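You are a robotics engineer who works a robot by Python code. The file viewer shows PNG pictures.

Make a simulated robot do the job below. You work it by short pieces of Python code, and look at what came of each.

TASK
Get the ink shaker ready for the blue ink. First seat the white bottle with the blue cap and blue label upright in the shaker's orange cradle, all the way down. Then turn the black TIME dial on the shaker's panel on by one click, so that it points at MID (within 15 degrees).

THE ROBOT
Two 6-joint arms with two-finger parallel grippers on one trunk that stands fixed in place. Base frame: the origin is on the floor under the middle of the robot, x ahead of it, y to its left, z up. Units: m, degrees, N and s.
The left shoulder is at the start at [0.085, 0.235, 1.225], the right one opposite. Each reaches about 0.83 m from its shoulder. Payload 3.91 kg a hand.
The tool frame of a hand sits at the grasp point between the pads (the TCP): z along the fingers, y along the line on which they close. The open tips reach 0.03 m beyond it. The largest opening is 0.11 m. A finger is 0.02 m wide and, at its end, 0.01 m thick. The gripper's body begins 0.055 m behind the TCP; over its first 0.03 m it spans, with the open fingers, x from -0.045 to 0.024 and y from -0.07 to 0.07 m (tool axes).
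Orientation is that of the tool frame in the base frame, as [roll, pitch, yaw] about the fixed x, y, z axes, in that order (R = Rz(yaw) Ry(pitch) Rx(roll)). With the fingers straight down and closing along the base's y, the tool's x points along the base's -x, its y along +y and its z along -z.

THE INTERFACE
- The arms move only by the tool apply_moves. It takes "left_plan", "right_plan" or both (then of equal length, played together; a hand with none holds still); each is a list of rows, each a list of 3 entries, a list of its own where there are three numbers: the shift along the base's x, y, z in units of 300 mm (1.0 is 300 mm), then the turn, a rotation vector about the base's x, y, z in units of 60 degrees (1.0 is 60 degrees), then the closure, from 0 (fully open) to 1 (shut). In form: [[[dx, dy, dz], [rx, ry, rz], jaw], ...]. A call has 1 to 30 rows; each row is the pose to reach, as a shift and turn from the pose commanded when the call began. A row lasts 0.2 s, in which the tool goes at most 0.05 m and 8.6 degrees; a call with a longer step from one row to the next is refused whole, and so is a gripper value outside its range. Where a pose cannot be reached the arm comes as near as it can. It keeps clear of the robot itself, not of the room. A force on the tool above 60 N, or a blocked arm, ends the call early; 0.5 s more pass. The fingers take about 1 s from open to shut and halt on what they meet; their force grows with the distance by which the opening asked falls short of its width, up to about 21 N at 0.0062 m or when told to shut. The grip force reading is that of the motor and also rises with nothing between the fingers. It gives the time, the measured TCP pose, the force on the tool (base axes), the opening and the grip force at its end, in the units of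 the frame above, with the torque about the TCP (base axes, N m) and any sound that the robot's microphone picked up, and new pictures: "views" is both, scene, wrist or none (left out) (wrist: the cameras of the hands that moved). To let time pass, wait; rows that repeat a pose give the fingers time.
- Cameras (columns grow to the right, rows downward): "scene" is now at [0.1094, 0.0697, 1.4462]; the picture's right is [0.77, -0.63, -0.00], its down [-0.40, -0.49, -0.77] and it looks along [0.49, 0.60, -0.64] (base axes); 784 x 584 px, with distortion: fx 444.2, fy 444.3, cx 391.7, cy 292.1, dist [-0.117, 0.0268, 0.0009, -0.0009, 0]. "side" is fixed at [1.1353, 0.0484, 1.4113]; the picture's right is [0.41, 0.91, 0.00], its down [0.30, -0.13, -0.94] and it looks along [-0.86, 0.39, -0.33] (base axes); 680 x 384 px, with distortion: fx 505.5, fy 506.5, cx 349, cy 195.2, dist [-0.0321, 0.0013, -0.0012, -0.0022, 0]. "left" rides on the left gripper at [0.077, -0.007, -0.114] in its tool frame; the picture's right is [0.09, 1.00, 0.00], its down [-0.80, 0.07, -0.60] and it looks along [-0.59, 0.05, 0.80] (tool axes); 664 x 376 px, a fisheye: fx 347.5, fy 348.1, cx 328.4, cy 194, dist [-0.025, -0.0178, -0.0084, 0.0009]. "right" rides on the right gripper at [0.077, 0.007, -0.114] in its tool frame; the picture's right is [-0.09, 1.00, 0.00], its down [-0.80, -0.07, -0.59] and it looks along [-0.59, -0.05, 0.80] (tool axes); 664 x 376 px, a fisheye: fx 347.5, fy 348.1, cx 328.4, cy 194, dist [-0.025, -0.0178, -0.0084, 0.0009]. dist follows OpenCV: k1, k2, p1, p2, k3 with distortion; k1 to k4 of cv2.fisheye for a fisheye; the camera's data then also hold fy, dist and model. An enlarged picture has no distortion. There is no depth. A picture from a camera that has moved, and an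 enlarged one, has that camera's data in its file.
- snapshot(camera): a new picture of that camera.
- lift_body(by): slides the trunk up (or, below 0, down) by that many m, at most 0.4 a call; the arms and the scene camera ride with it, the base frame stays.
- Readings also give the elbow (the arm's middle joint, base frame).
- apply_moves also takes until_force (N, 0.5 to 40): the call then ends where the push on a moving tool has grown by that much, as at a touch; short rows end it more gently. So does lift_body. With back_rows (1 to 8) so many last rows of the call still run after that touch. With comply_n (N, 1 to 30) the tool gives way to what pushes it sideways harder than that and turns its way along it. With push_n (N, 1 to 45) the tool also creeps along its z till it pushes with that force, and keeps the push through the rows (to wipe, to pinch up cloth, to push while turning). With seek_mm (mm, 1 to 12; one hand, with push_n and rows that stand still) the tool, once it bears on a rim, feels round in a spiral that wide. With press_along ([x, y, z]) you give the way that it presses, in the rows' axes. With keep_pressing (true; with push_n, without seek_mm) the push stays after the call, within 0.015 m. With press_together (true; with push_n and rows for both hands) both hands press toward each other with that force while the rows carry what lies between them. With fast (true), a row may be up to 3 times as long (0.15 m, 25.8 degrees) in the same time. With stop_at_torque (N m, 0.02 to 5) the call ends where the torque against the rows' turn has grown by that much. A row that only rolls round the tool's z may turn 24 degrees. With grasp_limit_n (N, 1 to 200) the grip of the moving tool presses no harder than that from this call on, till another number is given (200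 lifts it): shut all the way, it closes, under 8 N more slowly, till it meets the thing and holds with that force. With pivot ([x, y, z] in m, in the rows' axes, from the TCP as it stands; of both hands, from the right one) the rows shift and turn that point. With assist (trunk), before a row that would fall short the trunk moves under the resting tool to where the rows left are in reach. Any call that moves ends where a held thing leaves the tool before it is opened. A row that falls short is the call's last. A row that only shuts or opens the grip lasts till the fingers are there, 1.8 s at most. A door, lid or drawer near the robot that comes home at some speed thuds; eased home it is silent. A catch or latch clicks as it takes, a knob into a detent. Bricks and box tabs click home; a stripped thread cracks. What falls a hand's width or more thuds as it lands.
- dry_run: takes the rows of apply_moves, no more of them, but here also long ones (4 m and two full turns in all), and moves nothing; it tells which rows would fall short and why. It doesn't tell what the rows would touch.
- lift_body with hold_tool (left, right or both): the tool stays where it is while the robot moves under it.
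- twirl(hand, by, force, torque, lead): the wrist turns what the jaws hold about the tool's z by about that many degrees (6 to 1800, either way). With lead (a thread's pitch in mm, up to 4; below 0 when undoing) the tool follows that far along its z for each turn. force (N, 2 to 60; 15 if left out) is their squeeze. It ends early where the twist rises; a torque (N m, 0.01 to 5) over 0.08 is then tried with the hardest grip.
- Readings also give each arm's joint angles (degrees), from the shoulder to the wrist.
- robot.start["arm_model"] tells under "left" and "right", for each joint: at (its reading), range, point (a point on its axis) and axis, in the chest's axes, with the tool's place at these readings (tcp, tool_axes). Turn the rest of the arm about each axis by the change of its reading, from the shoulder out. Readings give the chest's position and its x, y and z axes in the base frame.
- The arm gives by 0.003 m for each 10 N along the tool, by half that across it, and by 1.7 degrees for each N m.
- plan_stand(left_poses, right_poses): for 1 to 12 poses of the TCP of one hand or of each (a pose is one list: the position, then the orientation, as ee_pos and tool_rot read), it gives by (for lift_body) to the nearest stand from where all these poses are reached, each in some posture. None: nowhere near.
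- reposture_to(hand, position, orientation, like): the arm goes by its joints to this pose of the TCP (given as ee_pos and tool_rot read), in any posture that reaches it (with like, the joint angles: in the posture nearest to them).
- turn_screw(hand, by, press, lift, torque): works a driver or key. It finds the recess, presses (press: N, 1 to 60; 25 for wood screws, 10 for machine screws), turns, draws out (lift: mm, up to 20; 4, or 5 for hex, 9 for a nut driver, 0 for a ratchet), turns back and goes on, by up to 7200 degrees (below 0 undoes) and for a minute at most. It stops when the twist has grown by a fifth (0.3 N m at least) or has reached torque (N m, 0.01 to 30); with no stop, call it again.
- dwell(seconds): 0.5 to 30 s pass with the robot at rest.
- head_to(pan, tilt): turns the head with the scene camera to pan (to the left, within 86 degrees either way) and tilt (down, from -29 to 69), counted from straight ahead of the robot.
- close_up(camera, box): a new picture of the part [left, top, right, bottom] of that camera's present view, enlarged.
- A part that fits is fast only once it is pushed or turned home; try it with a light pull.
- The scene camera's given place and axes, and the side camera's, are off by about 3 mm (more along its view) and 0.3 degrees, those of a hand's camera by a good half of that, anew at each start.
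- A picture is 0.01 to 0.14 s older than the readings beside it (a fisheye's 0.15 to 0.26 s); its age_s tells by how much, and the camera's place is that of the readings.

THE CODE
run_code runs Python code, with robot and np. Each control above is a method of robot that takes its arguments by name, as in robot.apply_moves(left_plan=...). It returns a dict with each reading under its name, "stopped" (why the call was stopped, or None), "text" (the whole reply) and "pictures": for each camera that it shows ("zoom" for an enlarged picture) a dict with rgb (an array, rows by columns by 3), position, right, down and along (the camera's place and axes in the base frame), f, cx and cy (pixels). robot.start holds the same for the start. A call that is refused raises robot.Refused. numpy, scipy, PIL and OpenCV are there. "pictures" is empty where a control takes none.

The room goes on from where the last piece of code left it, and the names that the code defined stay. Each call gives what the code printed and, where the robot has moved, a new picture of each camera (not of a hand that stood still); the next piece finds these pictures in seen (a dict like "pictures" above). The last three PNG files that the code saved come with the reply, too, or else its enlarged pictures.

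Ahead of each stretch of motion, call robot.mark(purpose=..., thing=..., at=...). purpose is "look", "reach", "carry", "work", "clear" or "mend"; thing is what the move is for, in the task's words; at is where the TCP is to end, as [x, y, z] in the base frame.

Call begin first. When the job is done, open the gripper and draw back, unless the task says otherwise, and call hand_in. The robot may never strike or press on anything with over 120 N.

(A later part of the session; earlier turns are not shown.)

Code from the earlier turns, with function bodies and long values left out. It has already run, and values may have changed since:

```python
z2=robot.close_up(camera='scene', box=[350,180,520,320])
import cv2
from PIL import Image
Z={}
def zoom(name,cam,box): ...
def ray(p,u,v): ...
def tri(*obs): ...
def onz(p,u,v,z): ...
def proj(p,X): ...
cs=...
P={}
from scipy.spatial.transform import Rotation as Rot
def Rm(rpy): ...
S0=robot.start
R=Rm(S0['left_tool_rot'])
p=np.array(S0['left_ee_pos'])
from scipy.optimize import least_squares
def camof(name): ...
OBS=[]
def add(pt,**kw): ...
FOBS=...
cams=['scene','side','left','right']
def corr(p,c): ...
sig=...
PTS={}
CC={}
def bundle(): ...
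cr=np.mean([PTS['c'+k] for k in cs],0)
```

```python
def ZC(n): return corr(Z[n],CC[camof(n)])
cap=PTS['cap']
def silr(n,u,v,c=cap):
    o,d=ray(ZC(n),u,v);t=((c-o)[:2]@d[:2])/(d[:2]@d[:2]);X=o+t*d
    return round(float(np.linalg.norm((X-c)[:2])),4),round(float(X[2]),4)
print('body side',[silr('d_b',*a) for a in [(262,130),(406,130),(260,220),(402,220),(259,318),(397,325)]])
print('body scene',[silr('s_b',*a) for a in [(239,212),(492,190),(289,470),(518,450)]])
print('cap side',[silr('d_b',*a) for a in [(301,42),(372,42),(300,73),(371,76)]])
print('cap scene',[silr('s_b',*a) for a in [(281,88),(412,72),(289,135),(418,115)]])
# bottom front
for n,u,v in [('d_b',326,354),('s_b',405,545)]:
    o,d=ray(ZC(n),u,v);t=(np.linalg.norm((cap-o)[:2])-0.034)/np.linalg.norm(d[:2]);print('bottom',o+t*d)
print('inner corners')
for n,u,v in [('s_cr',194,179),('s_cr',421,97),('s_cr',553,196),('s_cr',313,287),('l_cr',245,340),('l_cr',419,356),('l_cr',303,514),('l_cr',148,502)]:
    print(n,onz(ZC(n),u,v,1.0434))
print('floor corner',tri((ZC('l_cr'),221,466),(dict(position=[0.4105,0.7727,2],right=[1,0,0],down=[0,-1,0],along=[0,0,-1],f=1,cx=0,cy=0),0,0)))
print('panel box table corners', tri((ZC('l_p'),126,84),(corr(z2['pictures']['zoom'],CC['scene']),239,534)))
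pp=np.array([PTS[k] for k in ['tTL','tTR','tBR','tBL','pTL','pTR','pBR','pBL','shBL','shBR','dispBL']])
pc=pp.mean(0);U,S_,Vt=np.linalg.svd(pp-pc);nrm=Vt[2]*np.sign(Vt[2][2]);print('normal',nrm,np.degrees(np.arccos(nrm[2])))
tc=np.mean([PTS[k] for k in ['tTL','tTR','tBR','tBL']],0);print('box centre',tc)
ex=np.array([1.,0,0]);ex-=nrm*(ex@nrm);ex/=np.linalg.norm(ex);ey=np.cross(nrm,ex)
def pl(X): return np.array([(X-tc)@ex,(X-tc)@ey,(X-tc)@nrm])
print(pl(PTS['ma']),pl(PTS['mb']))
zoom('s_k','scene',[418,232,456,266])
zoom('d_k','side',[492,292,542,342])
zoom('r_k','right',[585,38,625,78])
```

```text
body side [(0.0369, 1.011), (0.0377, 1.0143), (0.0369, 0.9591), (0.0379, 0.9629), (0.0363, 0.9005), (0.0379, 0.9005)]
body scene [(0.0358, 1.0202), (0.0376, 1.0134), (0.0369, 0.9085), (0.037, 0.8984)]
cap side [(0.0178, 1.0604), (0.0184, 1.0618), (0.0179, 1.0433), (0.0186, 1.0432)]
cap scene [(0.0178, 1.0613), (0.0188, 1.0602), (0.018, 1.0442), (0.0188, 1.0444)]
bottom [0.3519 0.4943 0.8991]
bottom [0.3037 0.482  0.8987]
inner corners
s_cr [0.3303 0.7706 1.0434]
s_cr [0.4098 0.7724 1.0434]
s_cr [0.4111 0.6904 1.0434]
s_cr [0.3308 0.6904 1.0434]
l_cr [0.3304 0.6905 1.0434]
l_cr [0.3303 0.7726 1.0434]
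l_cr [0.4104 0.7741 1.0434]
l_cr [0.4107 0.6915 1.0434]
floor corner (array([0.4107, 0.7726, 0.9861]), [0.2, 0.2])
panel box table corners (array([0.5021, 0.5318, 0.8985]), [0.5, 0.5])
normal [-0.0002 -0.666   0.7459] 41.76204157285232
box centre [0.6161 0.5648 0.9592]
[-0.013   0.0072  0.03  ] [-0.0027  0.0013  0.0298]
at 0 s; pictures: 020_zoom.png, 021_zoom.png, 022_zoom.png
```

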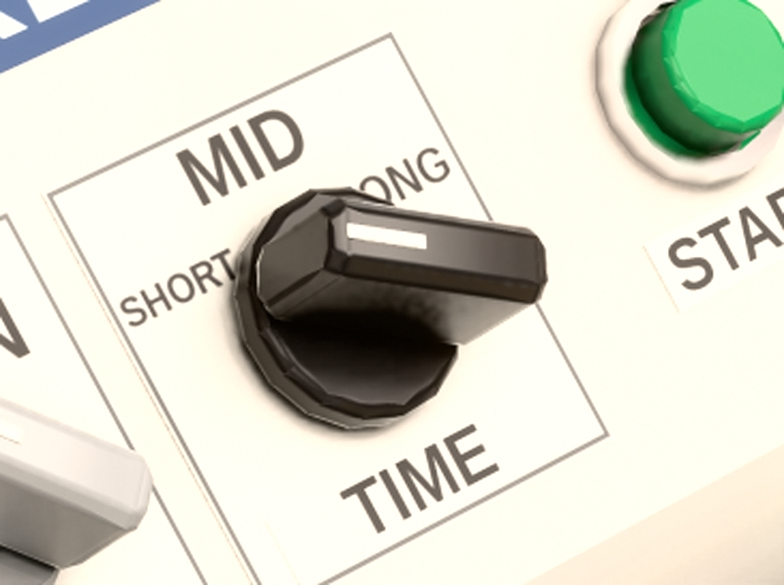

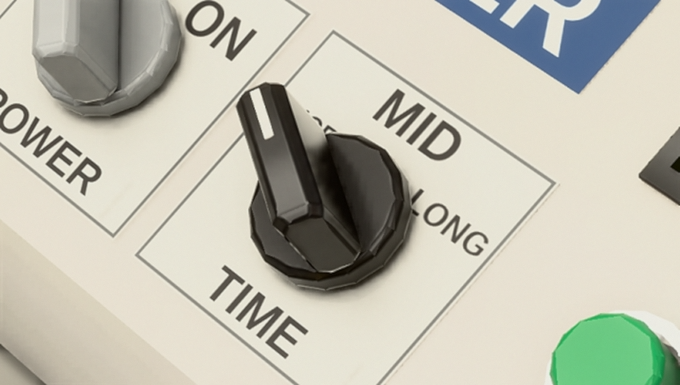

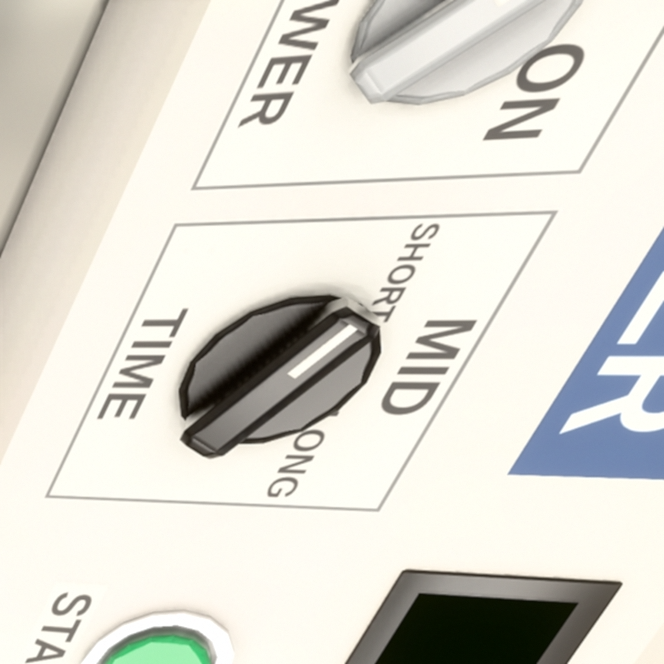

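```python
AM=S0['arm_model']['left']
def chestT(rd):
    return np.array(rd['chest position']),np.array(rd['chest axes']).T
def fk(q):
    R=np.eye(3);t=np.zeros(3);pts=[]
    for i in range(7):
        a=np.array(AM['axis'][i]);p=np.array(AM['point'][i]);pts.append(R@p+t)
        if np.linalg.norm(a)<.5: continue
        Ri=Rot.from_rotvec(a/np.linalg.norm(a)*np.radians(q[i]-AM['at'][i])).as_matrix()
        t=R@(p-Ri@p)+t;R=R@Ri
    c,A=chestT(S0)
    return A@(R@np.array(AM['tcp'])+t)+c, A@R@np.array(AM['tool_axes']).T, np.array([A@p+c for p in pts])
def ik(p,R,q0):
    idx=[0,1,3,4,5,6]
    def f(x):
        q=np.array(q0,float);q[idx]=x;pp,RR,_=fk(q)
        return np.r_[(pp-p)*5,Rot.from_matrix(RR@R.T).as_rotvec()]
    s=least_squares(f,np.array(q0,float)[idx]);q=np.array(q0,float);q[idx]=s.x
    return q,s.cost
Rdown=np.diag([-1.,1,-1])
def Rdial(ang): # ang: pointer angle, clockwise from MID
    a=np.radians(ang);x=np.sin(a)*ex+np.cos(a)*ey;z=-nrm;return np.stack([x,np.cross(z,x),z],1)
def Rz(d): return Rot.from_euler('z',d,degrees=True).as_matrix()
way=[([.33,.3857,1.2754],Rdown),([.3222,.5109,1.14],Rdown),([.3222,.5109,1.012],Rdown),([.3222,.52,1.17],Rdown),([.3705,.7322,1.18],Rdown),([.3705,.7322,1.098],Rdown),([.3705,.7322,1.21],Rdown),(tc+nrm*.12,Rdial(-60)),(tc+nrm*.042,Rdial(-60)),(tc+nrm*.042,Rdial(0)),(tc+nrm*.15,Rdial(0))]
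q=np.array(AM['at'])
for (p0,R0),(p1,R1) in zip(way[:-1],way[1:]):
    for s in np.linspace(0,1,5)[1:]:
        p=np.array(p0)*(1-s)+np.array(p1)*s;R=Rot.from_rotvec(s*Rot.from_matrix(R1@R0.T).as_rotvec()).as_matrix()@R0
        q,c=ik(p,R,q)
        if s in(.5,1): print(p,q.round(0),'elbow',fk(q)[2][3],round(c,6))
SC=corr(S0['pictures']['scene'],CC['scene']);SD=corr(S0['pictures']['side'],CC['side'])
print('red cap',tri((SC,549,189),(SD,595,360)))
for z in (0.88,0.9,0.95): print('granite corner',onz(SD,300,218,z),onz(SD,510,185,z))
zoom('s_g','scene',[0,430,160,584]);zoom('d_g','side',[200,100,540,290])
```

```text
[0.3261 0.4483 1.2077] [  22.  107.    0.  116.  116. -105.   31.] elbow [0.0985 0.5674 1.3354] 0.004728
[0.3222 0.5109 1.14  ] [  4. 107.   0. 108. 108. -97.  18.] elbow [0.0998 0.5689 1.3296] 0.024411
[0.3222 0.5109 1.076 ] [ -9. 107.   0. 111. 104. -83.  19.] elbow [0.0995 0.57   1.3252] 0.018623
[0.3222 0.5109 1.012 ] [-22. 107.   0. 113.  98. -68.  19.] elbow [0.0982 0.5711 1.321 ] 0.006464
[0.3222 0.5154 1.091 ] [ -6. 107.   0. 110. 105. -87.  18.] elbow [0.0996 0.5698 1.3261] 0.021675
[0.3222 0.52   1.17  ] [   9.  107.    0.  104.  110. -103.   16.] elbow [0.0996 0.5684 1.3315] 0.024965
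[0.3463 0.6261 1.175 ] [   3.  107.    0.   80.  107. -101.   -9.] elbow [0.0997 0.5688 1.3298] 0.008219
[0.3705 0.7322 1.18  ] [-39. 125.   0.  49. 142. -82. -42.] elbow [0.1639 0.5289 1.3926] 0.0
[0.3705 0.7322 1.139 ] [-43. 125.   0.  53. 144. -76. -42.] elbow [0.1657 0.5332 1.3833] 0.0
[0.3705 0.7322 1.098 ] [-51. 125.   0.  55. 149. -69. -44.] elbow [0.1766 0.5337 1.3745] 0.0
[0.3705 0.7322 1.154 ] [-41. 125.   0.  52. 143. -78. -42.] elbow [0.164  0.5321 1.3866] 0.0
[0.3705 0.7322 1.21  ] [-38. 127.   0.  45. 143. -87. -43.] elbow [0.1681 0.5235 1.3996] 0.0
[0.4933 0.6086 1.1293] [-48. 150.   0.  73. 137. -56. -24.] elbow [0.2667 0.4332 1.4382] 0.0
[0.6161 0.4849 1.0487] [-69. 182.   0.  63. 137. -50. -14.] elbow [0.3894 0.2816 1.3555] 0.0
[0.6161 0.5109 1.0196] [-74. 180.   0.  58. 137. -48. -14.] elbow [0.3948 0.2982 1.3291] 0.0
[0.6161 0.5369 0.9905] [-80. 179.   0.  53. 138. -47. -16.] elbow [0.398  0.3142 1.2988] 0.0
[0.6161 0.5369 0.9905] [-80. 179.   0.  53. 138. -47. -46.] elbow [0.398  0.3142 1.2988] 0.0
[0.6161 0.5369 0.9905] [-80. 179.   0.  53. 138. -47. -76.] elbow [0.398  0.3142 1.2988] 0.0
[0.6161 0.5009 1.0308] [-72. 180.   0.  60. 137. -49. -74.] elbow [0.393  0.2918 1.3397] 0.0
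[0.6161 0.4649 1.0711] [-65. 183.   0.  65. 138. -52. -73.] elbow [0.384  0.2685 1.3734] 0.0
red cap (array([0.8298, 0.4716, 1.0613]), [0.4, 0.4])
granite corner [-0.1279  0.451   0.88  ] [-0.122   1.1944  0.88  ]
granite corner [-0.0803  0.4356  0.9   ] [-0.0746  1.1511  0.9   ]
granite corner [0.0387 0.3972 0.95  ] [0.0438 1.0427 0.95  ]
at 0 s; pictures: 023_zoom.png, 024_zoom.png
```

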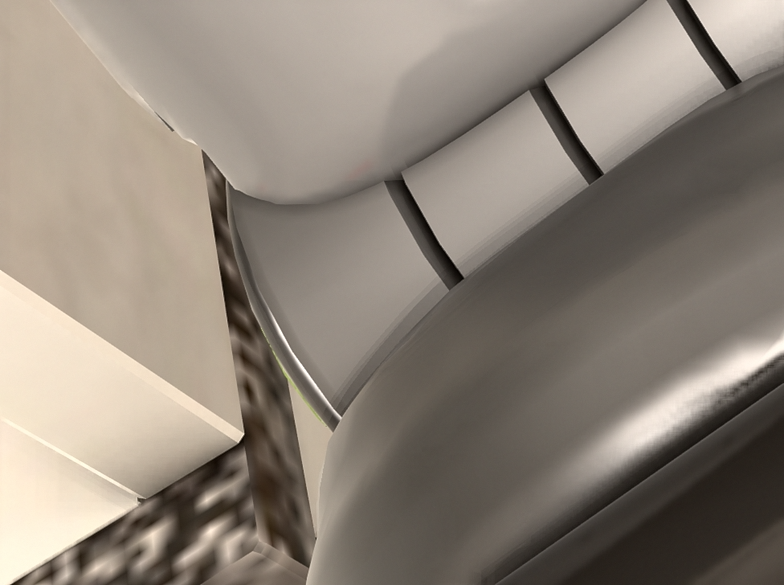

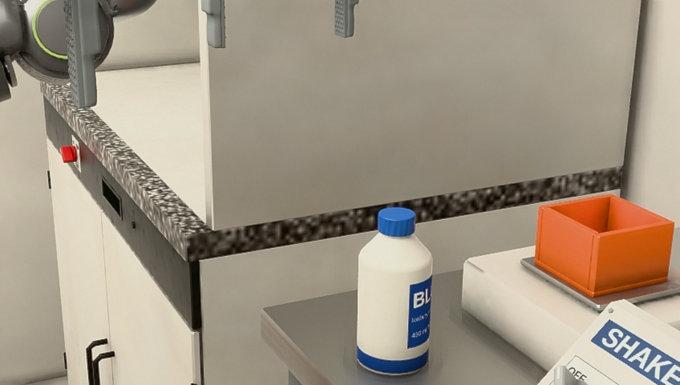

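```python
print('hood corner',tri((ZC('s_g'),243,440),(ZC('d_g'),213,229)))
RNG=np.array(AM['range'])
rs=np.random.RandomState(0)
def allik(p,R,dz=0,n=25):
    out=[]
    for _ in range(n):
        q0=RNG[:,0]+rs.rand(7)*(RNG[:,1]-RNG[:,0])
        q,c=ik(np.array(p)-[0,0,dz],R,q0)
        if c>1e-8: continue
        q=(q+180)%360-180
        if np.all(q>=RNG[:,0]-1e-6) and np.all(q<=RNG[:,1]+1e-6) and not any(np.abs(q-o).max()<1 for o in out): out.append(q)
    return out
def Rside(tilt,az=90,up=1): # tool z heading az, tilted down by tilt; camera up
    t=np.radians(tilt);a=np.radians(az);h=np.array([np.cos(a),np.sin(a),0])
    z=h*np.cos(t)-np.array([0,0,1.])*np.sin(t);x=up*(h*np.sin(t)+np.array([0,0,1.])*np.cos(t));return np.stack([x,np.cross(z,x),z],1)
def show(name,p,R,dz=0):
    print(name)
    for q in sorted(allik(p,R,dz),key=lambda q:q[1]): print('    ',q.round(0),'elbow',(fk(q)[2][3]+[0,0,dz]).round(3))
show('dial-60',tc+nrm*.042,Rdial(-60));show('dial0',tc+nrm*.042,Rdial(0))
for tilt in (30,):
  for az in (90,70,110):
    show(f'grasp {tilt} {az}',[.3222,.5109,.995],Rside(tilt,az));show('over cradle',[.3705,.7322,1.16],Rside(tilt,az));show('in cradle',[.3705,.7322,1.08],Rside(tilt,az))
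```

```text
hood corner (array([-0.1005,  0.4616,  0.9006]), [1.0, 1.0])
dial-60
     [  45.   32.    0.   65.  -15. -105.  -47.] elbow [0.341 0.391 1.04 ]
dial0
     [  45.   32.    0.   65.  -15. -105. -107.] elbow [0.341 0.391 1.04 ]
grasp 30 90
over cradle
in cradle
     [ -8.  89.   0.  99.  28. -92. -79.] elbow [0.083 0.585 1.216]
     [  -8.   89.    0.   99. -152.   92.  101.] elbow [0.083 0.585 1.216]
     [ -45.  125.    0.   97. -128.   65.  133.] elbow [0.17  0.532 1.383]
     [-45. 125.   0.  97.  52. -65. -47.] elbow [0.171 0.532 1.383]
grasp 30 70
     [ -13.   51.    0.  140.  -11. -113.  -99.] elbow [0.03  0.506 1.008]
over cradle
in cradle
grasp 30 110
over cradle
     [ -42.  134.    0.   86. -102.   75.  125.] elbow [0.198 0.5   1.417]
     [-42. 134.   0.  86.  78. -75. -55.] elbow [0.198 0.5   1.417]
in cradle
     [  12.   72.    0.   89.   10. -114.  -89.] elbow [0.14  0.566 1.126]
     [-59. 141.   0.  84. -98.  63. 136.] elbow [0.255 0.482 1.39 ]
     [-59. 141.   0.  84.  82. -63. -44.] elbow [0.255 0.482 1.39 ]
at 0 s; pictures: none, as the robot has not moved
```

```python
import time
AX=[np.array(a)/max(np.linalg.norm(a),1e-9) for a in AM['axis']];PT=[np.array(p) for p in AM['point']];AT=np.array(AM['at'])
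cpos,cA=chestT(S0);TA=np.array(AM['tool_axes']).T;W0=PT[5];WT=TA.T@(W0-np.array(AM['tcp']))
def rot(a,th):
    K=np.array([[0,-a[2],a[1]],[a[2],0,-a[0]],[-a[1],a[0],0]]);return np.eye(3)+np.sin(th)*K+(1-np.cos(th))*K@K
def wpos(q):
    p=W0
    for i,j in((3,2),(1,1),(0,0)): p=PT[i]+rot(AX[i],np.radians(q[j]-AT[i]))@(p-PT[i])
    return p
def ik3(W,q):
    q=np.array(q,float)
    for it in range(30):
        e=W-wpos(q)
        if np.linalg.norm(e)<1e-5: return q
        J=np.stack([(wpos(q+d)-wpos(q))/.01 for d in np.eye(3)*.01],1)
        dq=np.linalg.solve(J.T@J+1e-9*np.eye(3),J.T@e);q+=dq*min(1,15/np.abs(dq).max())
    return None
def sang(a,u,v):
    u=u-a*(a@u);v=v-a*(a@v);return np.arctan2(a@np.cross(u,v),u@v)
def ikA(p,R,dz=0,low=True):
    Rc=cA.T@R;pcx=cA.T@(np.array(p)-cpos-[0,0,dz]);W=pcx+Rc@WT
    q3=ik3(W,[10,50,100] if low else [-20,150,100])
    if q3 is None or (q3[1]<107)!=low: return []
    R3=rot(AX[0],np.radians(q3[0]-AT[0]))@rot(AX[1],np.radians(q3[1]-AT[1]))@rot(AX[3],np.radians(q3[2]-AT[3]))
    Rw=R3.T@Rc@TA.T;a,b,c=AX[4:7];t=Rw@c;out=[]
    ab=a@b;al=(ab*(b@c)-a@t)/(ab*ab-1);be=(ab*(a@t)-b@c)/(ab*ab-1);g2=(1-al*al-be*be-2*al*be*ab)/(np.cross(a,b)@np.cross(a,b))
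    if g2<0: return []
    for g in(np.sqrt(g2),-np.sqrt(g2)):
        m=al*a+be*b+g*np.cross(a,b);t6=sang(b,c,m);t5=sang(a,m,t);Rr=(rot(a,t5)@rot(b,t6)).T@Rw;t7=sang(c,b,Rr@b)
        q=np.array([q3[0],q3[1],0,q3[2],*(AT[4:]+np.degrees([t5,t6,t7]))]);out.append((q+180)%360-180)
    return sorted(out,key=lambda q:q[5])
def marg(q):
    m=np.minimum(q-RNG[:,0],RNG[:,1]-q);m[2]=99;return min(m.min(),abs(q[1]-107),abs(q[5]))
for dz in (0,.1,.15,.2):
    print('dz',dz,[ (ikA(tc+nrm*h,Rdial(a),dz) or [np.zeros(1)])[0].round(0).tolist() for h,a in((.12,-60),(.042,-60),(.042,0))])
    res=[]
    for tilt in (15,30,45,60,75,90):
        zg=.995 if tilt<60 else 1.012
        def best(ps):
            o=[]
            for az in range(0,181,15):
                R=Rside(tilt,az);s=[ikA(p,R,dz) for p in ps]
                if all(s): o.append((round(min(marg(x[0]) for x in s)),az))
            return sorted(o)[::-1][:4]
        print('  tilt',tilt,'grasp',best([[.3222,.5109,zg],[.3222,.53,zg+.12]]),'cradle',best([[.36,.66,zg+.165],[.3705,.7322,zg+.165],[.3705,.7322,zg+.085]]))
```

```text
dz 0 [[49.0, 28.0, 0.0, 73.0, -20.0, -116.0, -50.0], [45.0, 32.0, 0.0, 65.0, -15.0, -105.0, -47.0], [45.0, 32.0, 0.0, 65.0, -15.0, -105.0, -107.0]]
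  tilt 15 grasp [(-13, 75), (-22, 90), (-26, 105), (-31, 120)] cradle [(2, 90), (-14, 105), (-20, 120), (-25, 135)]
  tilt 30 grasp [(-2, 75), (-28, 90), (-39, 105), (-45, 120)] cradle [(-12, 105), (-24, 120), (-29, 135), (-33, 150)]
  tilt 45 grasp [(-16, 90), (-27, 105), (-39, 120), (-44, 180)] cradle [(-1, 105), (-19, 120), (-28, 135), (-33, 150)]
  tilt 60 grasp [(-16, 120), (-21, 135), (-24, 180), (-25, 150)] cradle [(-10, 120), (-21, 135), (-27, 150), (-31, 165)]
  tilt 75 grasp [] cradle [(-8, 135), (-12, 150), (-15, 165), (-17, 180)]
  tilt 90 grasp [] cradle []
dz 0.1 [[42.0, 25.0, 0.0, 67.0, -20.0, -105.0, -43.0], [41.0, 28.0, 0.0, 55.0, -17.0, -92.0, -40.0], [41.0, 28.0, 0.0, 55.0, -17.0, -92.0, -100.0]]
  tilt 15 grasp [(7, 75), (4, 60), (4, 45), (2, 30)] cradle [(19, 75), (4, 90), (-6, 105), (-14, 120)]
  tilt 30 grasp [(3, 60), (-3, 75), (-16, 90), (-25, 105)] cradle [(8, 90), (-7, 105), (-17, 120), (-23, 135)]
  tilt 45 grasp [(7, 75), (-11, 90), (-23, 105), (-32, 120)] cradle [(9, 90), (1, 105), (-12, 120), (-20, 135)]
  tilt 60 grasp [(-5, 105), (-12, 120), (-17, 180), (-17, 135)] cradle [(10, 105), (1, 120), (-10, 135), (-16, 150)]
  tilt 75 grasp [(8, 180), (7, 165), (6, 150)] cradle [(9, 120), (5, 135), (1, 150), (-3, 165)]
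  tilt 90 grasp [] cradle []
dz 0.15 [[40.0, 23.0, 0.0, 61.0, -21.0, -98.0, -39.0], [41.0, 25.0, 0.0, 45.0, -19.0, -83.0, -35.0], [41.0, 25.0, 0.0, 45.0, -19.0, -83.0, -95.0]]
  tilt 15 grasp [(15, 75), (14, 30), (11, 60), (11, 45)] cradle [(23, 75), (22, 60), (9, 90), (6, 45)]
  tilt 30 grasp [(10, 30), (8, 60), (8, 45), (6, 75)] cradle [(21, 75), (9, 90), (-3, 105), (-12, 120)]
  tilt 45 grasp [(9, 60), (7, 75), (-8, 90), (-18, 105)] cradle [(19, 90), (3, 105), (-8, 120), (-15, 135)]
  tilt 60 grasp [(13, 75), (8, 90), (-2, 105), (-11, 120)] cradle [(16, 105), (5, 90), (3, 120), (-6, 135)]
  tilt 75 grasp [(12, 105), (11, 120), (8, 180), (8, 135)] cradle [(16, 120), (11, 105), (10, 135), (6, 150)]
  tilt 90 grasp [] cradle [(8, 180), (8, 165), (8, 150), (8, 135)]
dz 0.2 [[39.0, 21.0, 0.0, 53.0, -22.0, -91.0, -35.0], [44.0, 24.0, 0.0, 30.0, -22.0, -73.0, -30.0], [44.0, 24.0, 0.0, 30.0, -22.0, -73.0, -90.0]]
  tilt 15 grasp [(22, 75), (22, 30), (19, 60), (19, 45)] cradle [(32, 60), (30, 45), (29, 75), (18, 30)]
  tilt 30 grasp [(17, 30), (15, 75), (15, 15), (14, 60)] cradle [(28, 75), (25, 60), (15, 45), (13, 90)]
  tilt 45 grasp [(16, 30), (14, 60), (14, 45), (11, 75)] cradle [(26, 75), (18, 90), (13, 60), (6, 105)]
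  tilt 60 grasp [(18, 75), (16, 60), (8, 90), (8, 45)] cradle [(22, 90), (15, 105), (11, 75), (5, 120)]
  tilt 75 grasp [(22, 90), (21, 75), (17, 105), (13, 120)] cradle [(22, 105), (19, 120), (18, 90), (14, 135)]
  tilt 90 grasp [(15, 180), (15, 165), (15, 150), (15, 135)] cradle [(19, 180), (19, 165), (19, 150), (19, 135)]
at 0 s; pictures: none, as the robot has not moved
```

```python
for dz in (-.1,-.05,0,.1,.2):
    print('dz',dz)
    for tilt in (15,30,45,60,75,90):
      for up in (1,-1):
        if up==-1 and tilt<60: continue
        zg=.995 if tilt<60 else 1.012
        def best(ps):
            o=[]
            for az in range(0,196,15):
                R=Rside(tilt,az,up);s=[ikA(p,R,dz,False) for p in ps]
                if all(s): o.append((round(min(marg(x[0]) for x in s)),az))
            return sorted(o)[::-1][:4]
        print('  tilt',tilt,up,'grasp',best([[.3222,.5109,zg],[.3222,.53,zg+.12]]),'cradle',best([[.36,.66,zg+.165],[.3705,.7322,zg+.165],[.3705,.7322,zg+.085]]))
def rpy(R): return Rot.from_matrix(R).as_euler('xyz',degrees=True).round(2).tolist()
print(robot.plan_stand(left_poses=[[.3222,.5109,1.012]+rpy(Rdown),[.3222,.5109,1.13]+rpy(Rdown),[.3705,.7322,1.18]+rpy(Rdown),[.3705,.7322,1.098]+rpy(Rdown),list(tc+nrm*.042)+rpy(Rdial(-60)),list(tc+nrm*.042)+rpy(Rdial(0))])['text'])
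```

```text
dz -0.1
  tilt 15 1 grasp [(-13, 180), (-15, 195), (-17, 165), (-20, 150)] cradle [(13, 105), (3, 120), (-3, 135), (-16, 150)]
  tilt 30 1 grasp [(-6, 195), (-7, 90), (-8, 180), (-11, 165)] cradle [(16, 105), (8, 120), (2, 135), (-8, 150)]
  tilt 45 1 grasp [(3, 195), (2, 105), (0, 180), (-2, 165)] cradle [(15, 105), (12, 120), (6, 135), (1, 150)]
  tilt 60 1 grasp [(12, 135), (11, 150), (10, 165), (9, 120)] cradle [(14, 105), (13, 120), (9, 135), (5, 150)]
  tilt 60 -1 grasp [(12, 135), (9, 120), (8, 150), (1, 195)] cradle [(14, 105), (13, 120), (9, 135), (5, 150)]
  tilt 75 1 grasp [] cradle [(14, 120), (14, 105), (12, 135), (10, 150)]
  tilt 75 -1 grasp [] cradle [(14, 120), (14, 105), (12, 135), (10, 150)]
  tilt 90 1 grasp [] cradle [(14, 195), (14, 180), (14, 165), (14, 150)]
  tilt 90 -1 grasp [] cradle [(14, 180), (14, 165), (14, 150), (14, 135)]
dz -0.05
  tilt 15 1 grasp [(-17, 195), (-17, 180), (-20, 165), (-22, 75)] cradle [(7, 105), (-1, 120), (-9, 135), (-24, 150)]
  tilt 30 1 grasp [(-7, 195), (-11, 180), (-14, 165), (-16, 90)] cradle [(14, 105), (5, 120), (0, 135), (-14, 150)]
  tilt 45 1 grasp [(0, 195), (-4, 180), (-5, 105), (-6, 165)] cradle [(12, 105), (11, 120), (5, 135), (-5, 150)]
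  tilt 60 1 grasp [(12, 195), (11, 120), (9, 180), (8, 135)] cradle [(16, 120), (11, 135), (6, 150), (3, 105)]
  tilt 60 -1 grasp [(11, 120), (8, 135), (7, 150), (2, 165)] cradle [(16, 120), (11, 135), (6, 150), (3, 105)]
  tilt 75 1 grasp [] cradle [(15, 135), (13, 150), (12, 120), (7, 165)]
  tilt 75 -1 grasp [] cradle [(15, 135), (13, 150), (11, 120), (8, 165)]
  tilt 90 1 grasp [] cradle []
  tilt 90 -1 grasp [] cradle []
dz 0
  tilt 15 1 grasp [(-22, 180), (-24, 165), (-27, 195), (-27, 150)] cradle [(7, 90), (0, 105), (-8, 120), (-17, 135)]
  tilt 30 1 grasp [(-15, 195), (-15, 180), (-17, 75), (-18, 165)] cradle [(9, 105), (1, 120), (-9, 135), (-22, 150)]
  tilt 45 1 grasp [(-5, 195), (-8, 180), (-8, 90), (-11, 165)] cradle [(13, 105), (8, 120), (-1, 135), (-13, 150)]
  tilt 60 1 grasp [(7, 195), (4, 180), (3, 120), (2, 165)] cradle [(15, 120), (8, 135), (-1, 150), (-13, 165)]
  tilt 60 -1 grasp [(3, 120), (2, 165), (1, 150), (1, 135)] cradle [(15, 120), (8, 135), (-1, 150), (-13, 165)]
  tilt 75 1 grasp [] cradle [(13, 135), (7, 150), (1, 165), (-6, 180)]
  tilt 75 -1 grasp [] cradle [(13, 135), (7, 150), (1, 165), (-5, 180)]
  tilt 90 1 grasp [] cradle []
  tilt 90 -1 grasp [] cradle []
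dz 0.1
  tilt 15 1 grasp [(-36, 165), (-41, 180), (-44, 30), (-49, 195)] cradle [(-19, 90), (-22, 105), (-27, 120), (-37, 135)]
  tilt 30 1 grasp [(-26, 165), (-27, 60), (-29, 150), (-30, 180)] cradle [(-10, 90), (-14, 105), (-19, 120), (-28, 135)]
  tilt 45 1 grasp [(-20, 165), (-20, 75), (-21, 180), (-22, 150)] cradle [(-2, 90), (-7, 105), (-13, 120), (-21, 135)]
  tilt 60 1 grasp [(-9, 180), (-10, 195), (-10, 165), (-11, 105)] cradle [(1, 105), (-5, 120), (-12, 135), (-20, 150)]
  tilt 60 -1 grasp [(-9, 180), (-10, 195), (-10, 165), (-11, 105)] cradle [(1, 105), (-5, 120), (-12, 135), (-20, 150)]
  tilt 75 1 grasp [(0, 150), (-1, 195), (-1, 180), (-1, 165)] cradle [(-4, 120), (-9, 135), (-14, 150), (-19, 165)]
  tilt 75 -1 grasp [(0, 150), (-1, 180), (-5, 195), (-5, 165)] cradle [(-4, 120), (-9, 135), (-14, 150), (-19, 165)]
  tilt 90 1 grasp [] cradle []
  tilt 90 -1 grasp [] cradle []
dz 0.2
  tilt 15 1 grasp [(-62, 15), (-146, 60), (-151, 150), (-151, 45)] cradle [(-40, 90), (-40, 75), (-42, 105), (-49, 120)]
  tilt 30 1 grasp [(-46, 165), (-47, 45), (-50, 30), (-52, 180)] cradle [(-32, 90), (-32, 75), (-35, 105), (-40, 120)]
  tilt 45 1 grasp [(-33, 150), (-33, 135), (-36, 165), (-36, 60)] cradle [(-26, 75), (-27, 90), (-29, 105), (-34, 120)]
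  tilt 60 1 grasp [(-24, 135), (-24, 90), (-25, 150), (-25, 120)] cradle [(-21, 90), (-24, 105), (-28, 120), (-34, 135)]
  tilt 60 -1 grasp [(-24, 135), (-24, 90), (-25, 150), (-25, 120)] cradle [(-21, 90), (-24, 105), (-28, 120), (-34, 135)]
  tilt 75 1 grasp [(-21, 120), (-21, 105), (-22, 150), (-22, 135)] cradle [(-24, 90), (-26, 105), (-29, 120), (-33, 135)]
  tilt 75 -1 grasp [(-21, 120), (-21, 105), (-22, 150), (-22, 135)] cradle [(-24, 90), (-26, 105), (-29, 120), (-33, 135)]
  tilt 90 1 grasp [] cradle []
  tilt 90 -1 grasp [] cradle []
by: None
at 0 s; pictures: scene, side
```

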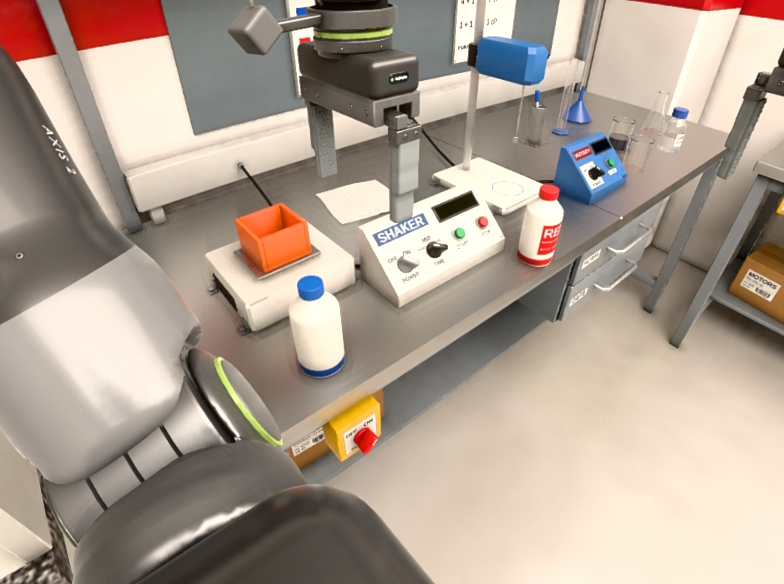

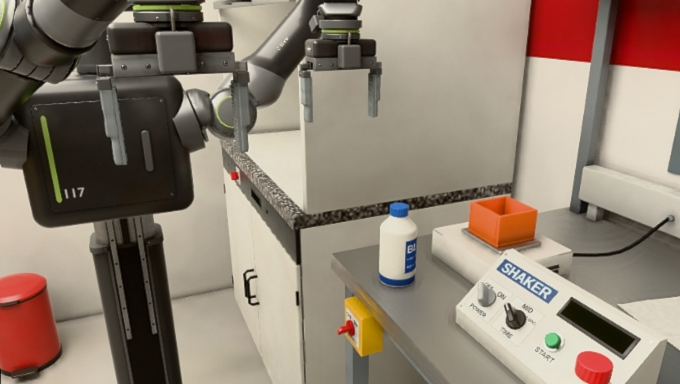

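```python
B=np.array([.3222,.5109]);CRD=np.array([.3705,.7322])
def gp(c,z,R,back=.006):
    h=R[:2,2]/np.linalg.norm(R[:2,2]);return np.r_[c-back*h,z]
for dz in (.16,.19):
  for tilt,az1,az2 in ((45,60,80),(45,70,80),(35,60,75),(35,70,75),(50,70,85)):
    R1=Rside(tilt,az1);R2=Rside(tilt,az2);zg=1.002
    g=gp(B,zg,R1)
    ps=[('pre',g-R1[:,2]*.11,R1),('pre2',g-R1[:,2]*.05+[0,0,.09],R1),('grasp',g,R1),('lift',g+[0,.02,.12],R1),('mid',np.r_[.35,.63,zg+.165],R2),('over',gp(CRD,zg+.165,R2),R2),('in',gp(CRD,zg+.085,R2),R2),('out',gp(CRD,zg+.085,R2)-R2[:,2]*.11,R2)]
    print(dz,tilt,az1,az2)
    for n,p,R in ps:
        s=ikA(p,R,dz)
        print('   ',n,p.round(3),(s[0].round(0),(fk(s[0])[2][3]+[0,0,dz]).round(3),round(marg(s[0]))) if s else None)
```

```text
0.726 1.167] (array([-18.,  90.,   0.,  96.,  42., -73., -83.]), array([0.068, 0.585, 1.386]), 17)
    in [0.369 0.726 1.087] (array([-11.,  72.,   0.,  91.,  26., -75., -91.]), array([0.062, 0.568, 1.277]), 35)
    out [0.356 0.65  1.165] (array([-20.,  92.,   0., 112.,  40., -82., -71.]), array([0.067, 0.585, 1.395]), 15)
0.16 35 60 75
    pre [0.274 0.428 1.065] (array([ -29.,   16.,    0.,  142.,  -32.,  -86., -121.]), array([-0.078,  0.323,  1.083]), 2)
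    pre2 [0.299 0.47  1.121] (array([ -22.,   43.,    0.,  145.,  -14., -102., -106.]), array([-0.023,  0.468,  1.144]), -1)
    grasp [0.319 0.506 1.002] (array([ -24.,   32.,    0.,  122.,  -23.,  -76., -105.]), array([-0.046,  0.413,  1.109]), 22)
    lift [0.319 0.526 1.122] (array([-25.,  62.,   0., 137.,   0., -94., -88.]), array([-0.007,  0.541,  1.237]), 7)
    mid [0.35  0.63  1.167] (array([-21.,  86.,   0., 120.,  23., -89., -71.]), array([0.052, 0.583, 1.361]), 21)
    over [0.369 0.726 1.167] (array([-22.,  89.,   0., 101.,  27., -71., -77.]), array([0.058, 0.585, 1.381]), 18)
    in [0.369 0.726 1.087] (array([-14.,  69.,   0.,  95.,  12., -72., -88.]), array([0.046, 0.562, 1.263]), 38)
    out [0.346 0.639 1.15 ] (array([-22.,  83.,   0., 118.,  20., -87., -72.]), array([0.043, 0.581, 1.344]), 24)
0.16 35 70 75
    pre [0.289 0.421 1.065] (array([ -20.,    9.,    0.,  138.,  -41.,  -93., -122.]), array([-0.029,  0.285,  1.055]), 6)
    pre2 [0.306 0.467 1.121] (array([ -14.,   34.,    0.,  142.,  -22., -112., -112.]), array([0.016, 0.429, 1.1  ]), 2)
    grasp [0.32  0.505 1.002] (array([ -20.,   28.,    0.,  120.,  -26.,  -86., -103.]), array([-0.021,  0.396,  1.09 ]), 24)
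    lift [0.32  0.525 1.122] (array([ -17.,   54.,    0.,  135.,   -3., -106.,  -92.]), array([0.015, 0.517, 1.187]), 9)
    mid [0.35  0.63  1.167] (array([-21.,  86.,   0., 120.,  23., -89., -71.]), array([0.052, 0.583, 1.361]), 21)
    over [0.369 0.726 1.167] (array([-22.,  89.,   0., 101.,  27., -71., -77.]), array([0.058, 0.585, 1.381]), 18)
    in [0.369 0.726 1.087] (array([-14.,  69.,   0.,  95.,  12., -72., -88.]), array([0.046, 0.562, 1.263]), 38)
    out [0.346 0.639 1.15 ] (array([-22.,  83.,   0., 118.,  20., -87., -72.]), array([0.043, 0.581, 1.344]), 24)
0.16 50 70 85
    pre [0.296 0.439 1.086] (array([ -14.,   36.,    0.,  142.,   -5., -117., -104.]), array([0.018, 0.437, 1.106]), -2)
    pre2 [0.309 0.475 1.13 ] (array([ -12.,   59.,    0.,  142.,   20., -116.,  -84.]), array([0.045, 0.534, 1.206]), -1)
    grasp [0.32  0.505 1.002] (array([-18.,  40.,   0., 122.,  -1., -93., -98.]), array([-0.004,  0.456,  1.126]), 22)
    lift [0.32  0.525 1.122] (array([-19.,  73.,   0., 134.,  28., -99., -75.]), array([0.036, 0.569, 1.288]), 10)
    mid [0.35  0.63  1.167] (array([-17.,  92.,   0., 113.,  47., -87., -68.]), array([0.072, 0.585, 1.396]), 15)
    over [0.37  0.726 1.167] (array([-12.,  88.,   0.,  93.,  47., -78., -86.]), array([0.075, 0.585, 1.371]), 19)
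    in [0.37  0.726 1.087] (array([ -7.,  72.,   0.,  88.,  32., -79., -92.]), array([0.074, 0.568, 1.276]), 35)
    out [0.364 0.656 1.171] (array([-14.,  90.,   0., 107.,  47., -86., -75.]), array([0.074, 0.585, 1.381]), 17)
0.19 45 60 80
    pre [0.28  0.438 1.08 ] (array([ -26.,   29.,    0.,  140.,  -15.,  -95., -113.]), array([-0.056,  0.396,  1.134]), 4)
    pre2 [0.302 0.475 1.127] (array([ -22.,   52.,    0.,  141.,    3., -102.,  -96.]), array([-0.011,  0.505,  1.211]), 3)
    grasp [0.319 0.506 1.002] (array([ -23.,   35.,    0.,  118.,  -10.,  -77., -105.]), array([-0.036,  0.43 ,  1.146]), 26)
    lift [0.319 0.526 1.122] (array([-25.,  65.,   0., 133.,  12., -90., -86.]), array([-0.002,  0.549,  1.281]), 11)
    mid [0.35  0.63  1.167] (array([-17.,  81.,   0., 115.,  32., -90., -75.]), array([0.055, 0.58 , 1.362]), 25)
    over [0.369 0.726 1.167] (array([-14.,  82.,   0.,  95.,  35., -75., -87.]), array([0.064, 0.582, 1.369]), 25)
    in [0.369 0.726 1.087] (array([ -9.,  67.,   0.,  88.,  21., -74., -93.]), array([0.063, 0.556, 1.277]), 40)
    out [0.356 0.65  1.165] (array([-16.,  81.,   0., 111.,  32., -86., -77.]), array([0.056, 0.581, 1.363]), 26)
0.19 45 70 80
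    pre [0.294 0.432 1.08 ] (array([ -18.,   22.,    0.,  137.,  -23., -104., -113.]), array([-0.015,  0.361,  1.101]), 7)
    pre2 [0.308 0.472 1.127] (array([ -14.,   43.,    0.,  139.,   -2., -113.,  -99.]), array([0.019, 0.474, 1.166]), 2)
    grasp [0.32  0.505 1.002] (array([ -19.,   32.,    0.,  117.,  -13.,  -86., -101.]), array([-0.014,  0.416,  1.129]), 27)
    lift [0.32  0.525 1.122] (array([ -18.,   58.,    0.,  132.,   10., -101.,  -87.]), array([0.016, 0.531, 1.238]), 12)
    mid [0.35  0.63  1.167] (array([-17.,  81.,   0., 115.,  32., -90., -75.]), array([0.055, 0.58 , 1.362]), 25)
    over [0.369 0.726 1.167] (array([-14.,  82.,   0.,  95.,  35., -75., -87.]), array([0.064, 0.582, 1.369]), 25)
    in [0.369 0.726 1.087] (array([ -9.,  67.,   0.,  88.,  21., -74., -93.]), array([0.063, 0.556, 1.277]), 40)
    out [0.356 0.65  1.165] (array([-16.,  81.,   0., 111.,  32., -86., -77.]), array([0.056, 0.581, 1.363]), 26)
0.19 35 60 75
    pre [0.274 0.428 1.065] (array([ -30.,   13.,    0.,  136.,  -34.,  -79., -119.]), array([-0.088,  0.304,  1.113]), 8)
    pre2 [0.299 0.47  1.121] (array([ -24.,   36.,    0.,  141.,  -19.,  -95., -109.]), array([-0.041,  0.436,  1.154]), 3)
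    grasp [0.319 0.506 1.002] (array([ -24.,   28.,    0.,  116.,  -26.,  -71., -104.]), array([-0.048,  0.393,  1.128]), 28)
    lift [0.319 0.526 1.122] (array([-25.,  54.,   0., 133.,  -6., -90., -94.]), array([-0.022,  0.513,  1.226]), 11)
    mid [0.35  0.63  1.167] (array([-18.,  75.,   0., 118.,  15., -91., -78.]), array([0.04 , 0.573, 1.33 ]), 24)
    over [0.369 0.726 1.167] (array([-18.,  80.,   0.,  99.,  21., -73., -83.]), array([0.05 , 0.579, 1.358]), 27)
    in [0.369 0.726 1.087] (array([-12.,  64.,   0.,  91.,   7., -70., -90.]), array([0.047, 0.548, 1.262]), 43)
    out [0.346 0.639 1.15 ] (array([-20.,  73.,   0., 116.,  13., -88., -79.]), array([0.032, 0.569, 1.319]), 27)
0.19 35 70 75
    pre [0.289 0.421 1.065] (array([ -23.,    7.,    0.,  133.,  -42.,  -87., -119.]), array([-0.041,  0.272,  1.087]), 11)
    pre2 [0.306 0.467 1.121] (array([ -17.,   29.,    0.,  138.,  -26., -104., -112.]), array([-0.003,  0.402,  1.118]), 6)
    grasp [0.32  0.505 1.002] (array([ -20.,   25.,    0.,  115.,  -29.,  -80., -101.]), array([-0.023,  0.378,  1.112]), 29)
    lift [0.32  0.525 1.122] (array([ -18.,   47.,    0.,  132.,  -10., -101.,  -96.]), array([0.002, 0.49 , 1.187]), 12)
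    mid [0.35  0.63  1.167] (array([-18.,  75.,   0., 118.,  15., -91., -78.]), array([0.04 , 0.573, 1.33 ]), 24)
    over [0.369 0.726 1.167] (array([-18.,  80.,   0.,  99.,  21., -73., -83.]), array([0.05 , 0.579, 1.358]), 27)
    in [0.369 0.726 1.087] (array([-12.,  64.,   0.,  91.,   7., -70., -90.]), array([0.047, 0.548, 1.262]), 43)
    out [0.346 0.639 1.15 ] (array([-20.,  73.,   0., 116.,  13., -88., -79.]), array([0.032, 0.569, 1.319]), 27)
0.19 50 70 85
    pre [0.296 0.439 1.086] (array([ -16.,   30.,    0.,  138.,  -10., -110., -106.]), array([-0.001,  0.41 ,  1.122]), 5)
    pre2 [0.309 0.475 1.13 ] (array([ -14.,   51.,    0.,  139.,   11., -113.,  -90.]), array([0.028, 0.507, 1.2  ]), 2)
    grasp [0.32  0.505 1.002] (array([ -18.,   35.,    0.,  117.,   -5.,  -88., -100.]), array([-0.009,  0.435,  1.14 ]), 27)
    lift [0.32  0.525 1.122] (array([-18.,  64.,   0., 131.,  20., -99., -82.]), array([0.022, 0.548, 1.267]), 13)
    mid [0.35  0.63  1.167] (array([-14.,  82.,   0., 112.,  39., -91., -73.]), array([0.063, 0.581, 1.365]), 24)
    over [0.37  0.726 1.167] (array([-10.,  81.,   0.,  92.,  41., -79., -88.]), array([0.074, 0.581, 1.361]), 26)
    in [0.37  0.726 1.087] (array([ -6.,  67.,   0.,  85.,  27., -77., -93.]), array([0.076, 0.557, 1.278]), 38)
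    out [0.364 0.656 1.171] (array([-11.,  81.,   0., 106.,  39., -89., -79.]), array([0.07 , 0.581, 1.361]), 26)
at 0 s; pictures: none, as the robot has not moved
```

```python
def ev(p,R,dz,low):
    s=ikA(p,R,dz,low)
    if not s: return -99,-9,None
    return marg(s[0]),fk(s[0])[2][3][0],s[0]
out=[]
for low,dzs in((True,(.14,.17,.2)),(False,(-.12,-.06,0))):
  for dz in dzs:
    o=[]
    for tilt in (55,60,65,70,75,80):
        zg=1.015
        b1=[];b2=[]
        for az in range(60,181,10):
            R=Rside(tilt,az);g=gp(B,zg,R,.003);h=np.r_[R[:2,2]/np.linalg.norm(R[:2,2]),0]
            e=[ev(p,R,dz,low) for p in (g,g-h*.05+[0,0,.07],g+[.01,.03,.09],g+[.025,.08,.15])]
            b1.append((round(min(x[0] for x in e)),round(min(x[1] for x in e),3),az))
            g=gp(CRD,zg+.085,R,.003)
            e=[ev(p,R,dz,low) for p in (g,g+[0,0,.08],g+[-.015,-.08,.08],g-h*.05+[0,0,.07])]
            b2.append((round(min(x[0] for x in e)),round(min(x[1] for x in e),3),az))
        print('low' if low else 'high',dz,tilt,[tuple(map(float,x)) for x in sorted(b1)[::-1][:3]],[tuple(map(float,x)) for x in sorted(b2)[::-1][:2]])
```

```text
low 0.14 55 [(-17.0, 0.049, 90.0), (-22.0, 0.067, 100.0), (-26.0, 0.085, 110.0)] [(13.0, 0.089, 100.0), (4.0, 0.106, 110.0)]
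low 0.14 60 [(-14.0, 0.048, 90.0), (-19.0, 0.064, 100.0), (-22.0, 0.13, 180.0)] [(12.0, 0.087, 100.0), (6.0, 0.099, 110.0)]
low 0.14 65 [(-14.0, 0.06, 100.0), (-16.0, 0.116, 180.0), (-18.0, 0.116, 170.0)] [(9.0, 0.094, 110.0), (6.0, 0.09, 100.0)]
low 0.14 70 [(-10.0, 0.101, 180.0), (-11.0, 0.066, 110.0), (-12.0, 0.101, 170.0)] [(12.0, 0.09, 110.0), (6.0, 0.099, 120.0)]
low 0.14 75 [(-3.0, 0.085, 180.0), (-3.0, 0.06, 110.0), (-5.0, 0.085, 170.0)] [(9.0, 0.093, 120.0), (7.0, 0.09, 110.0)]
low 0.14 80 [(5.0, 0.07, 180.0), (3.0, 0.07, 170.0), (2.0, 0.07, 160.0)] [(8.0, 0.092, 130.0), (8.0, 0.09, 120.0)]
low 0.17 55 [(-5.0, 0.022, 80.0), (-12.0, 0.041, 90.0), (-17.0, 0.06, 100.0)] [(15.0, 0.077, 90.0), (14.0, 0.088, 100.0)]
low 0.17 60 [(-3.0, 0.025, 80.0), (-10.0, 0.041, 90.0), (-15.0, 0.058, 100.0)] [(17.0, 0.085, 100.0), (10.0, 0.08, 90.0)]
low 0.17 65 [(-6.0, 0.041, 90.0), (-11.0, 0.054, 100.0), (-14.0, 0.115, 180.0)] [(16.0, 0.083, 100.0), (11.0, 0.094, 110.0)]
low 0.17 70 [(0.0, 0.04, 90.0), (-5.0, 0.051, 100.0), (-8.0, 0.1, 180.0)] [(14.0, 0.089, 110.0), (13.0, 0.083, 100.0)]
low 0.17 75 [(1.0, 0.047, 100.0), (-1.0, 0.084, 180.0), (-2.0, 0.055, 110.0)] [(15.0, 0.086, 110.0), (11.0, 0.092, 120.0)]
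low 0.17 80 [(6.0, 0.069, 180.0), (6.0, 0.049, 110.0), (4.0, 0.069, 170.0)] [(14.0, 0.087, 120.0), (12.0, 0.084, 110.0)]
low 0.2 55 [(8.0, -0.002, 70.0), (0.0, 0.016, 80.0), (-6.0, 0.036, 90.0)] [(24.0, 0.072, 90.0), (16.0, 0.063, 80.0)]
low 0.2 60 [(9.0, 0.003, 70.0), (1.0, 0.019, 80.0), (-5.0, 0.036, 90.0)] [(21.0, 0.072, 90.0), (18.0, 0.084, 100.0)]
low 0.2 65 [(6.0, 0.009, 70.0), (4.0, 0.022, 80.0), (-3.0, 0.036, 90.0)] [(21.0, 0.082, 100.0), (18.0, 0.073, 90.0)]
low 0.2 70 [(8.0, 0.025, 80.0), (2.0, 0.036, 90.0), (-3.0, 0.047, 100.0)] [(21.0, 0.08, 100.0), (16.0, 0.089, 110.0)]
low 0.2 75 [(11.0, 0.027, 80.0), (7.0, 0.036, 90.0), (3.0, 0.044, 100.0)] [(18.0, 0.085, 110.0), (18.0, 0.079, 100.0)]
low 0.2 80 [(13.0, 0.035, 90.0), (10.0, 0.03, 80.0), (9.0, 0.041, 100.0)] [(19.0, 0.082, 110.0), (17.0, 0.087, 120.0)]
high -0.12 55 [(0.0, 0.083, 100.0), (-1.0, 0.173, 180.0), (-2.0, 0.096, 110.0)] [(12.0, 0.106, 110.0), (11.0, 0.088, 100.0)]
high -0.12 60 [(3.0, 0.09, 110.0), (1.0, 0.152, 180.0), (0.0, 0.15, 170.0)] [(12.0, 0.104, 110.0), (12.0, 0.088, 100.0)]
high -0.12 65 [(4.0, 0.131, 180.0), (4.0, 0.091, 120.0), (3.0, 0.129, 170.0)] [(13.0, 0.102, 110.0), (13.0, 0.089, 100.0)]
high -0.12 70 [(8.0, 0.11, 180.0), (6.0, 0.11, 170.0), (6.0, 0.096, 140.0)] [(13.0, 0.101, 110.0), (13.0, 0.09, 100.0)]
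high -0.12 75 [(-99.0, -9.0, 180.0), (-99.0, -9.0, 170.0), (-99.0, -9.0, 160.0)] [(14.0, 0.1, 110.0), (13.0, 0.092, 100.0)]
high -0.12 80 [(-99.0, -9.0, 180.0), (-99.0, -9.0, 170.0), (-99.0, -9.0, 160.0)] [(14.0, 0.101, 110.0), (13.0, 0.094, 100.0)]
high -0.06 55 [(-2.0, 0.19, 180.0), (-4.0, 0.188, 170.0), (-4.0, 0.1, 110.0)] [(14.0, 0.103, 110.0), (9.0, 0.127, 120.0)]
high -0.06 60 [(2.0, 0.094, 110.0), (1.0, 0.166, 180.0), (-1.0, 0.165, 170.0)] [(11.0, 0.099, 110.0), (10.0, 0.119, 120.0)]
high -0.06 65 [(4.0, 0.141, 180.0), (4.0, 0.098, 120.0), (3.0, 0.14, 170.0)] [(12.0, 0.111, 120.0), (9.0, 0.096, 110.0)]
high -0.06 70 [(8.0, 0.115, 180.0), (7.0, 0.115, 170.0), (6.0, 0.112, 160.0)] [(13.0, 0.105, 120.0), (9.0, 0.119, 130.0)]
high -0.06 75 [(-99.0, -9.0, 180.0), (-99.0, -9.0, 170.0), (-99.0, -9.0, 160.0)] [(11.0, 0.11, 130.0), (11.0, 0.1, 120.0)]
high -0.06 80 [(-99.0, -9.0, 180.0), (-99.0, -9.0, 170.0), (-99.0, -9.0, 160.0)] [(12.0, 0.102, 130.0), (10.0, 0.109, 140.0)]
high 0 55 [(-4.0, 0.217, 180.0), (-6.0, 0.211, 170.0), (-8.0, 0.202, 160.0)] [(9.0, 0.135, 120.0), (9.0, 0.106, 110.0)]
high 0 60 [(-1.0, 0.194, 180.0), (-3.0, 0.189, 170.0), (-5.0, 0.18, 160.0)] [(11.0, 0.122, 120.0), (7.0, 0.147, 130.0)]
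high 0 65 [(2.0, 0.167, 180.0), (0.0, 0.165, 170.0), (0.0, 0.102, 120.0)] [(11.0, 0.111, 120.0), (9.0, 0.132, 130.0)]
high 0 70 [(6.0, 0.135, 180.0), (4.0, 0.135, 170.0), (3.0, 0.132, 160.0)] [(10.0, 0.118, 130.0), (7.0, 0.134, 140.0)]
high 0 75 [(-99.0, -9.0, 180.0), (-99.0, -9.0, 170.0), (-99.0, -9.0, 160.0)] [(9.0, 0.117, 140.0), (8.0, 0.104, 130.0)]
high 0 80 [(-99.0, -9.0, 180.0), (-99.0, -9.0, 170.0), (-99.0, -9.0, 160.0)] [(9.0, 0.109, 150.0), (5.0, 0.101, 140.0)]
at 0 s; pictures: none, as the robot has not moved
```

```python
dz=.2
R1=Rside(80,90);R2=Rside(80,100);zg=1.015
g=gp(B,zg,R1,.002)
ps=[('pre',np.r_[B[0],.485,1.11],R1),('grasp',g,R1),('lift',g+[.005,.015,.09],R1),('lift2',g+[.025,.08,.15],R1),('over',gp(CRD,zg+.165,R2,.002),R2),('in',gp(CRD,zg+.085,R2,.002),R2),('out',gp(CRD,zg+.185,R2,.03),R2),('predial',tc+nrm*.11,Rdial(-60)),('dial',tc+nrm*.042,Rdial(-60)),('dial0',tc+nrm*.042,Rdial(0))]
for n,p,R in ps:
    s=ikA(p,R,dz);print(n,p.round(3),s[0].round(0),(fk(s[0])[2][3]+[0,0,dz]).round(3),round(marg(s[0])))
print(robot.plan_stand(left_poses=[list(map(float,p))+rpy(R) for n,p,R in ps])['text'])
print(robot.plan_stand(left_poses=[list(map(float,p))+rpy(R) for n,p,R in ps[:7]])['text'])
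qpre=ikA(ps[0][1],R1,dz)[0]
for s in np.linspace(0,1,11):
    q=AT*(1-s)+qpre*s;p,R,pts=fk(q);print(round(s,1),(p+[0,0,dz]).round(3),R[:,2].round(2),'elbow',(pts[3]+[0,0,dz]).round(3))
```

```text
pre [0.322 0.485 1.11 ] [-12.  70.   0. 121.  58. -94. -64.] [0.054 0.563 1.306] 21
grasp [0.322 0.509 1.015] [-13.  54.   0. 108.  43. -90. -78.] [0.035 0.518 1.223] 25
lift [0.327 0.524 1.105] [-15.  75.   0. 114.  61. -87. -69.] [0.051 0.572 1.333] 28
lift2 [0.347 0.589 1.165] [-18.  93.   0. 104.  79. -74. -77.] [0.072 0.585 1.441] 14
over [0.371 0.73  1.18 ] [   4.   81.    0.   69.   70.  -89. -100.] [0.111 0.58  1.369] 26
in [0.371 0.73  1.1  ] [   5.   71.    0.   64.   61.  -84. -103.] [0.119 0.565 1.313] 31
out [0.376 0.703 1.2  ] [  2.  84.   0.  76.  74. -90. -94.] [0.104 0.583 1.388] 23
predial [0.616 0.492 1.041] [ 39.  21.   0.  51. -22. -89. -34.] [0.327 0.338 1.192] 26
dial [0.616 0.537 0.99 ] [ 44.  24.   0.  30. -22. -73. -30.] [0.345 0.346 1.215] 28
dial0 [0.616 0.537 0.99 ] [ 44.  24.   0.  30. -22. -73. -90.] [0.345 0.346 1.215] 28
by: None
by: 0.2
0.0 [0.325 0.382 1.478] [ 0.  0. -1.] elbow [0.052 0.483 1.671]
0.1 [0.335 0.405 1.446] [-0.01  0.03 -1.  ] elbow [0.068 0.509 1.644]
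0.2 [0.344 0.427 1.411] [-0.03  0.05 -1.  ] elbow [0.082 0.531 1.613]
0.3 [0.351 0.445 1.374] [-0.03  0.07 -1.  ] elbow [0.092 0.55  1.578]
0.4 [0.356 0.459 1.336] [-0.03  0.08 -1.  ] elbow [0.099 0.565 1.541]
0.5 [0.358 0.471 1.297] [-0.03  0.1  -0.99] elbow [0.101 0.576 1.502]
0.6 [0.357 0.48  1.257] [-0.02  0.11 -0.99] elbow [0.099 0.583 1.461]
0.7 [0.352 0.485 1.219] [-0.02  0.13 -0.99] elbow [0.093 0.585 1.421]
0.8 [0.345 0.488 1.181] [-0.01  0.14 -0.99] elbow [0.084 0.582 1.381]
0.9 [0.335 0.488 1.144] [-0.    0.16 -0.99] elbow [0.07  0.575 1.343]
1.0 [0.322 0.485 1.11 ] [-0.    0.17 -0.98] elbow [0.054 0.563 1.306]
at 0 s; pictures: scene, side
```

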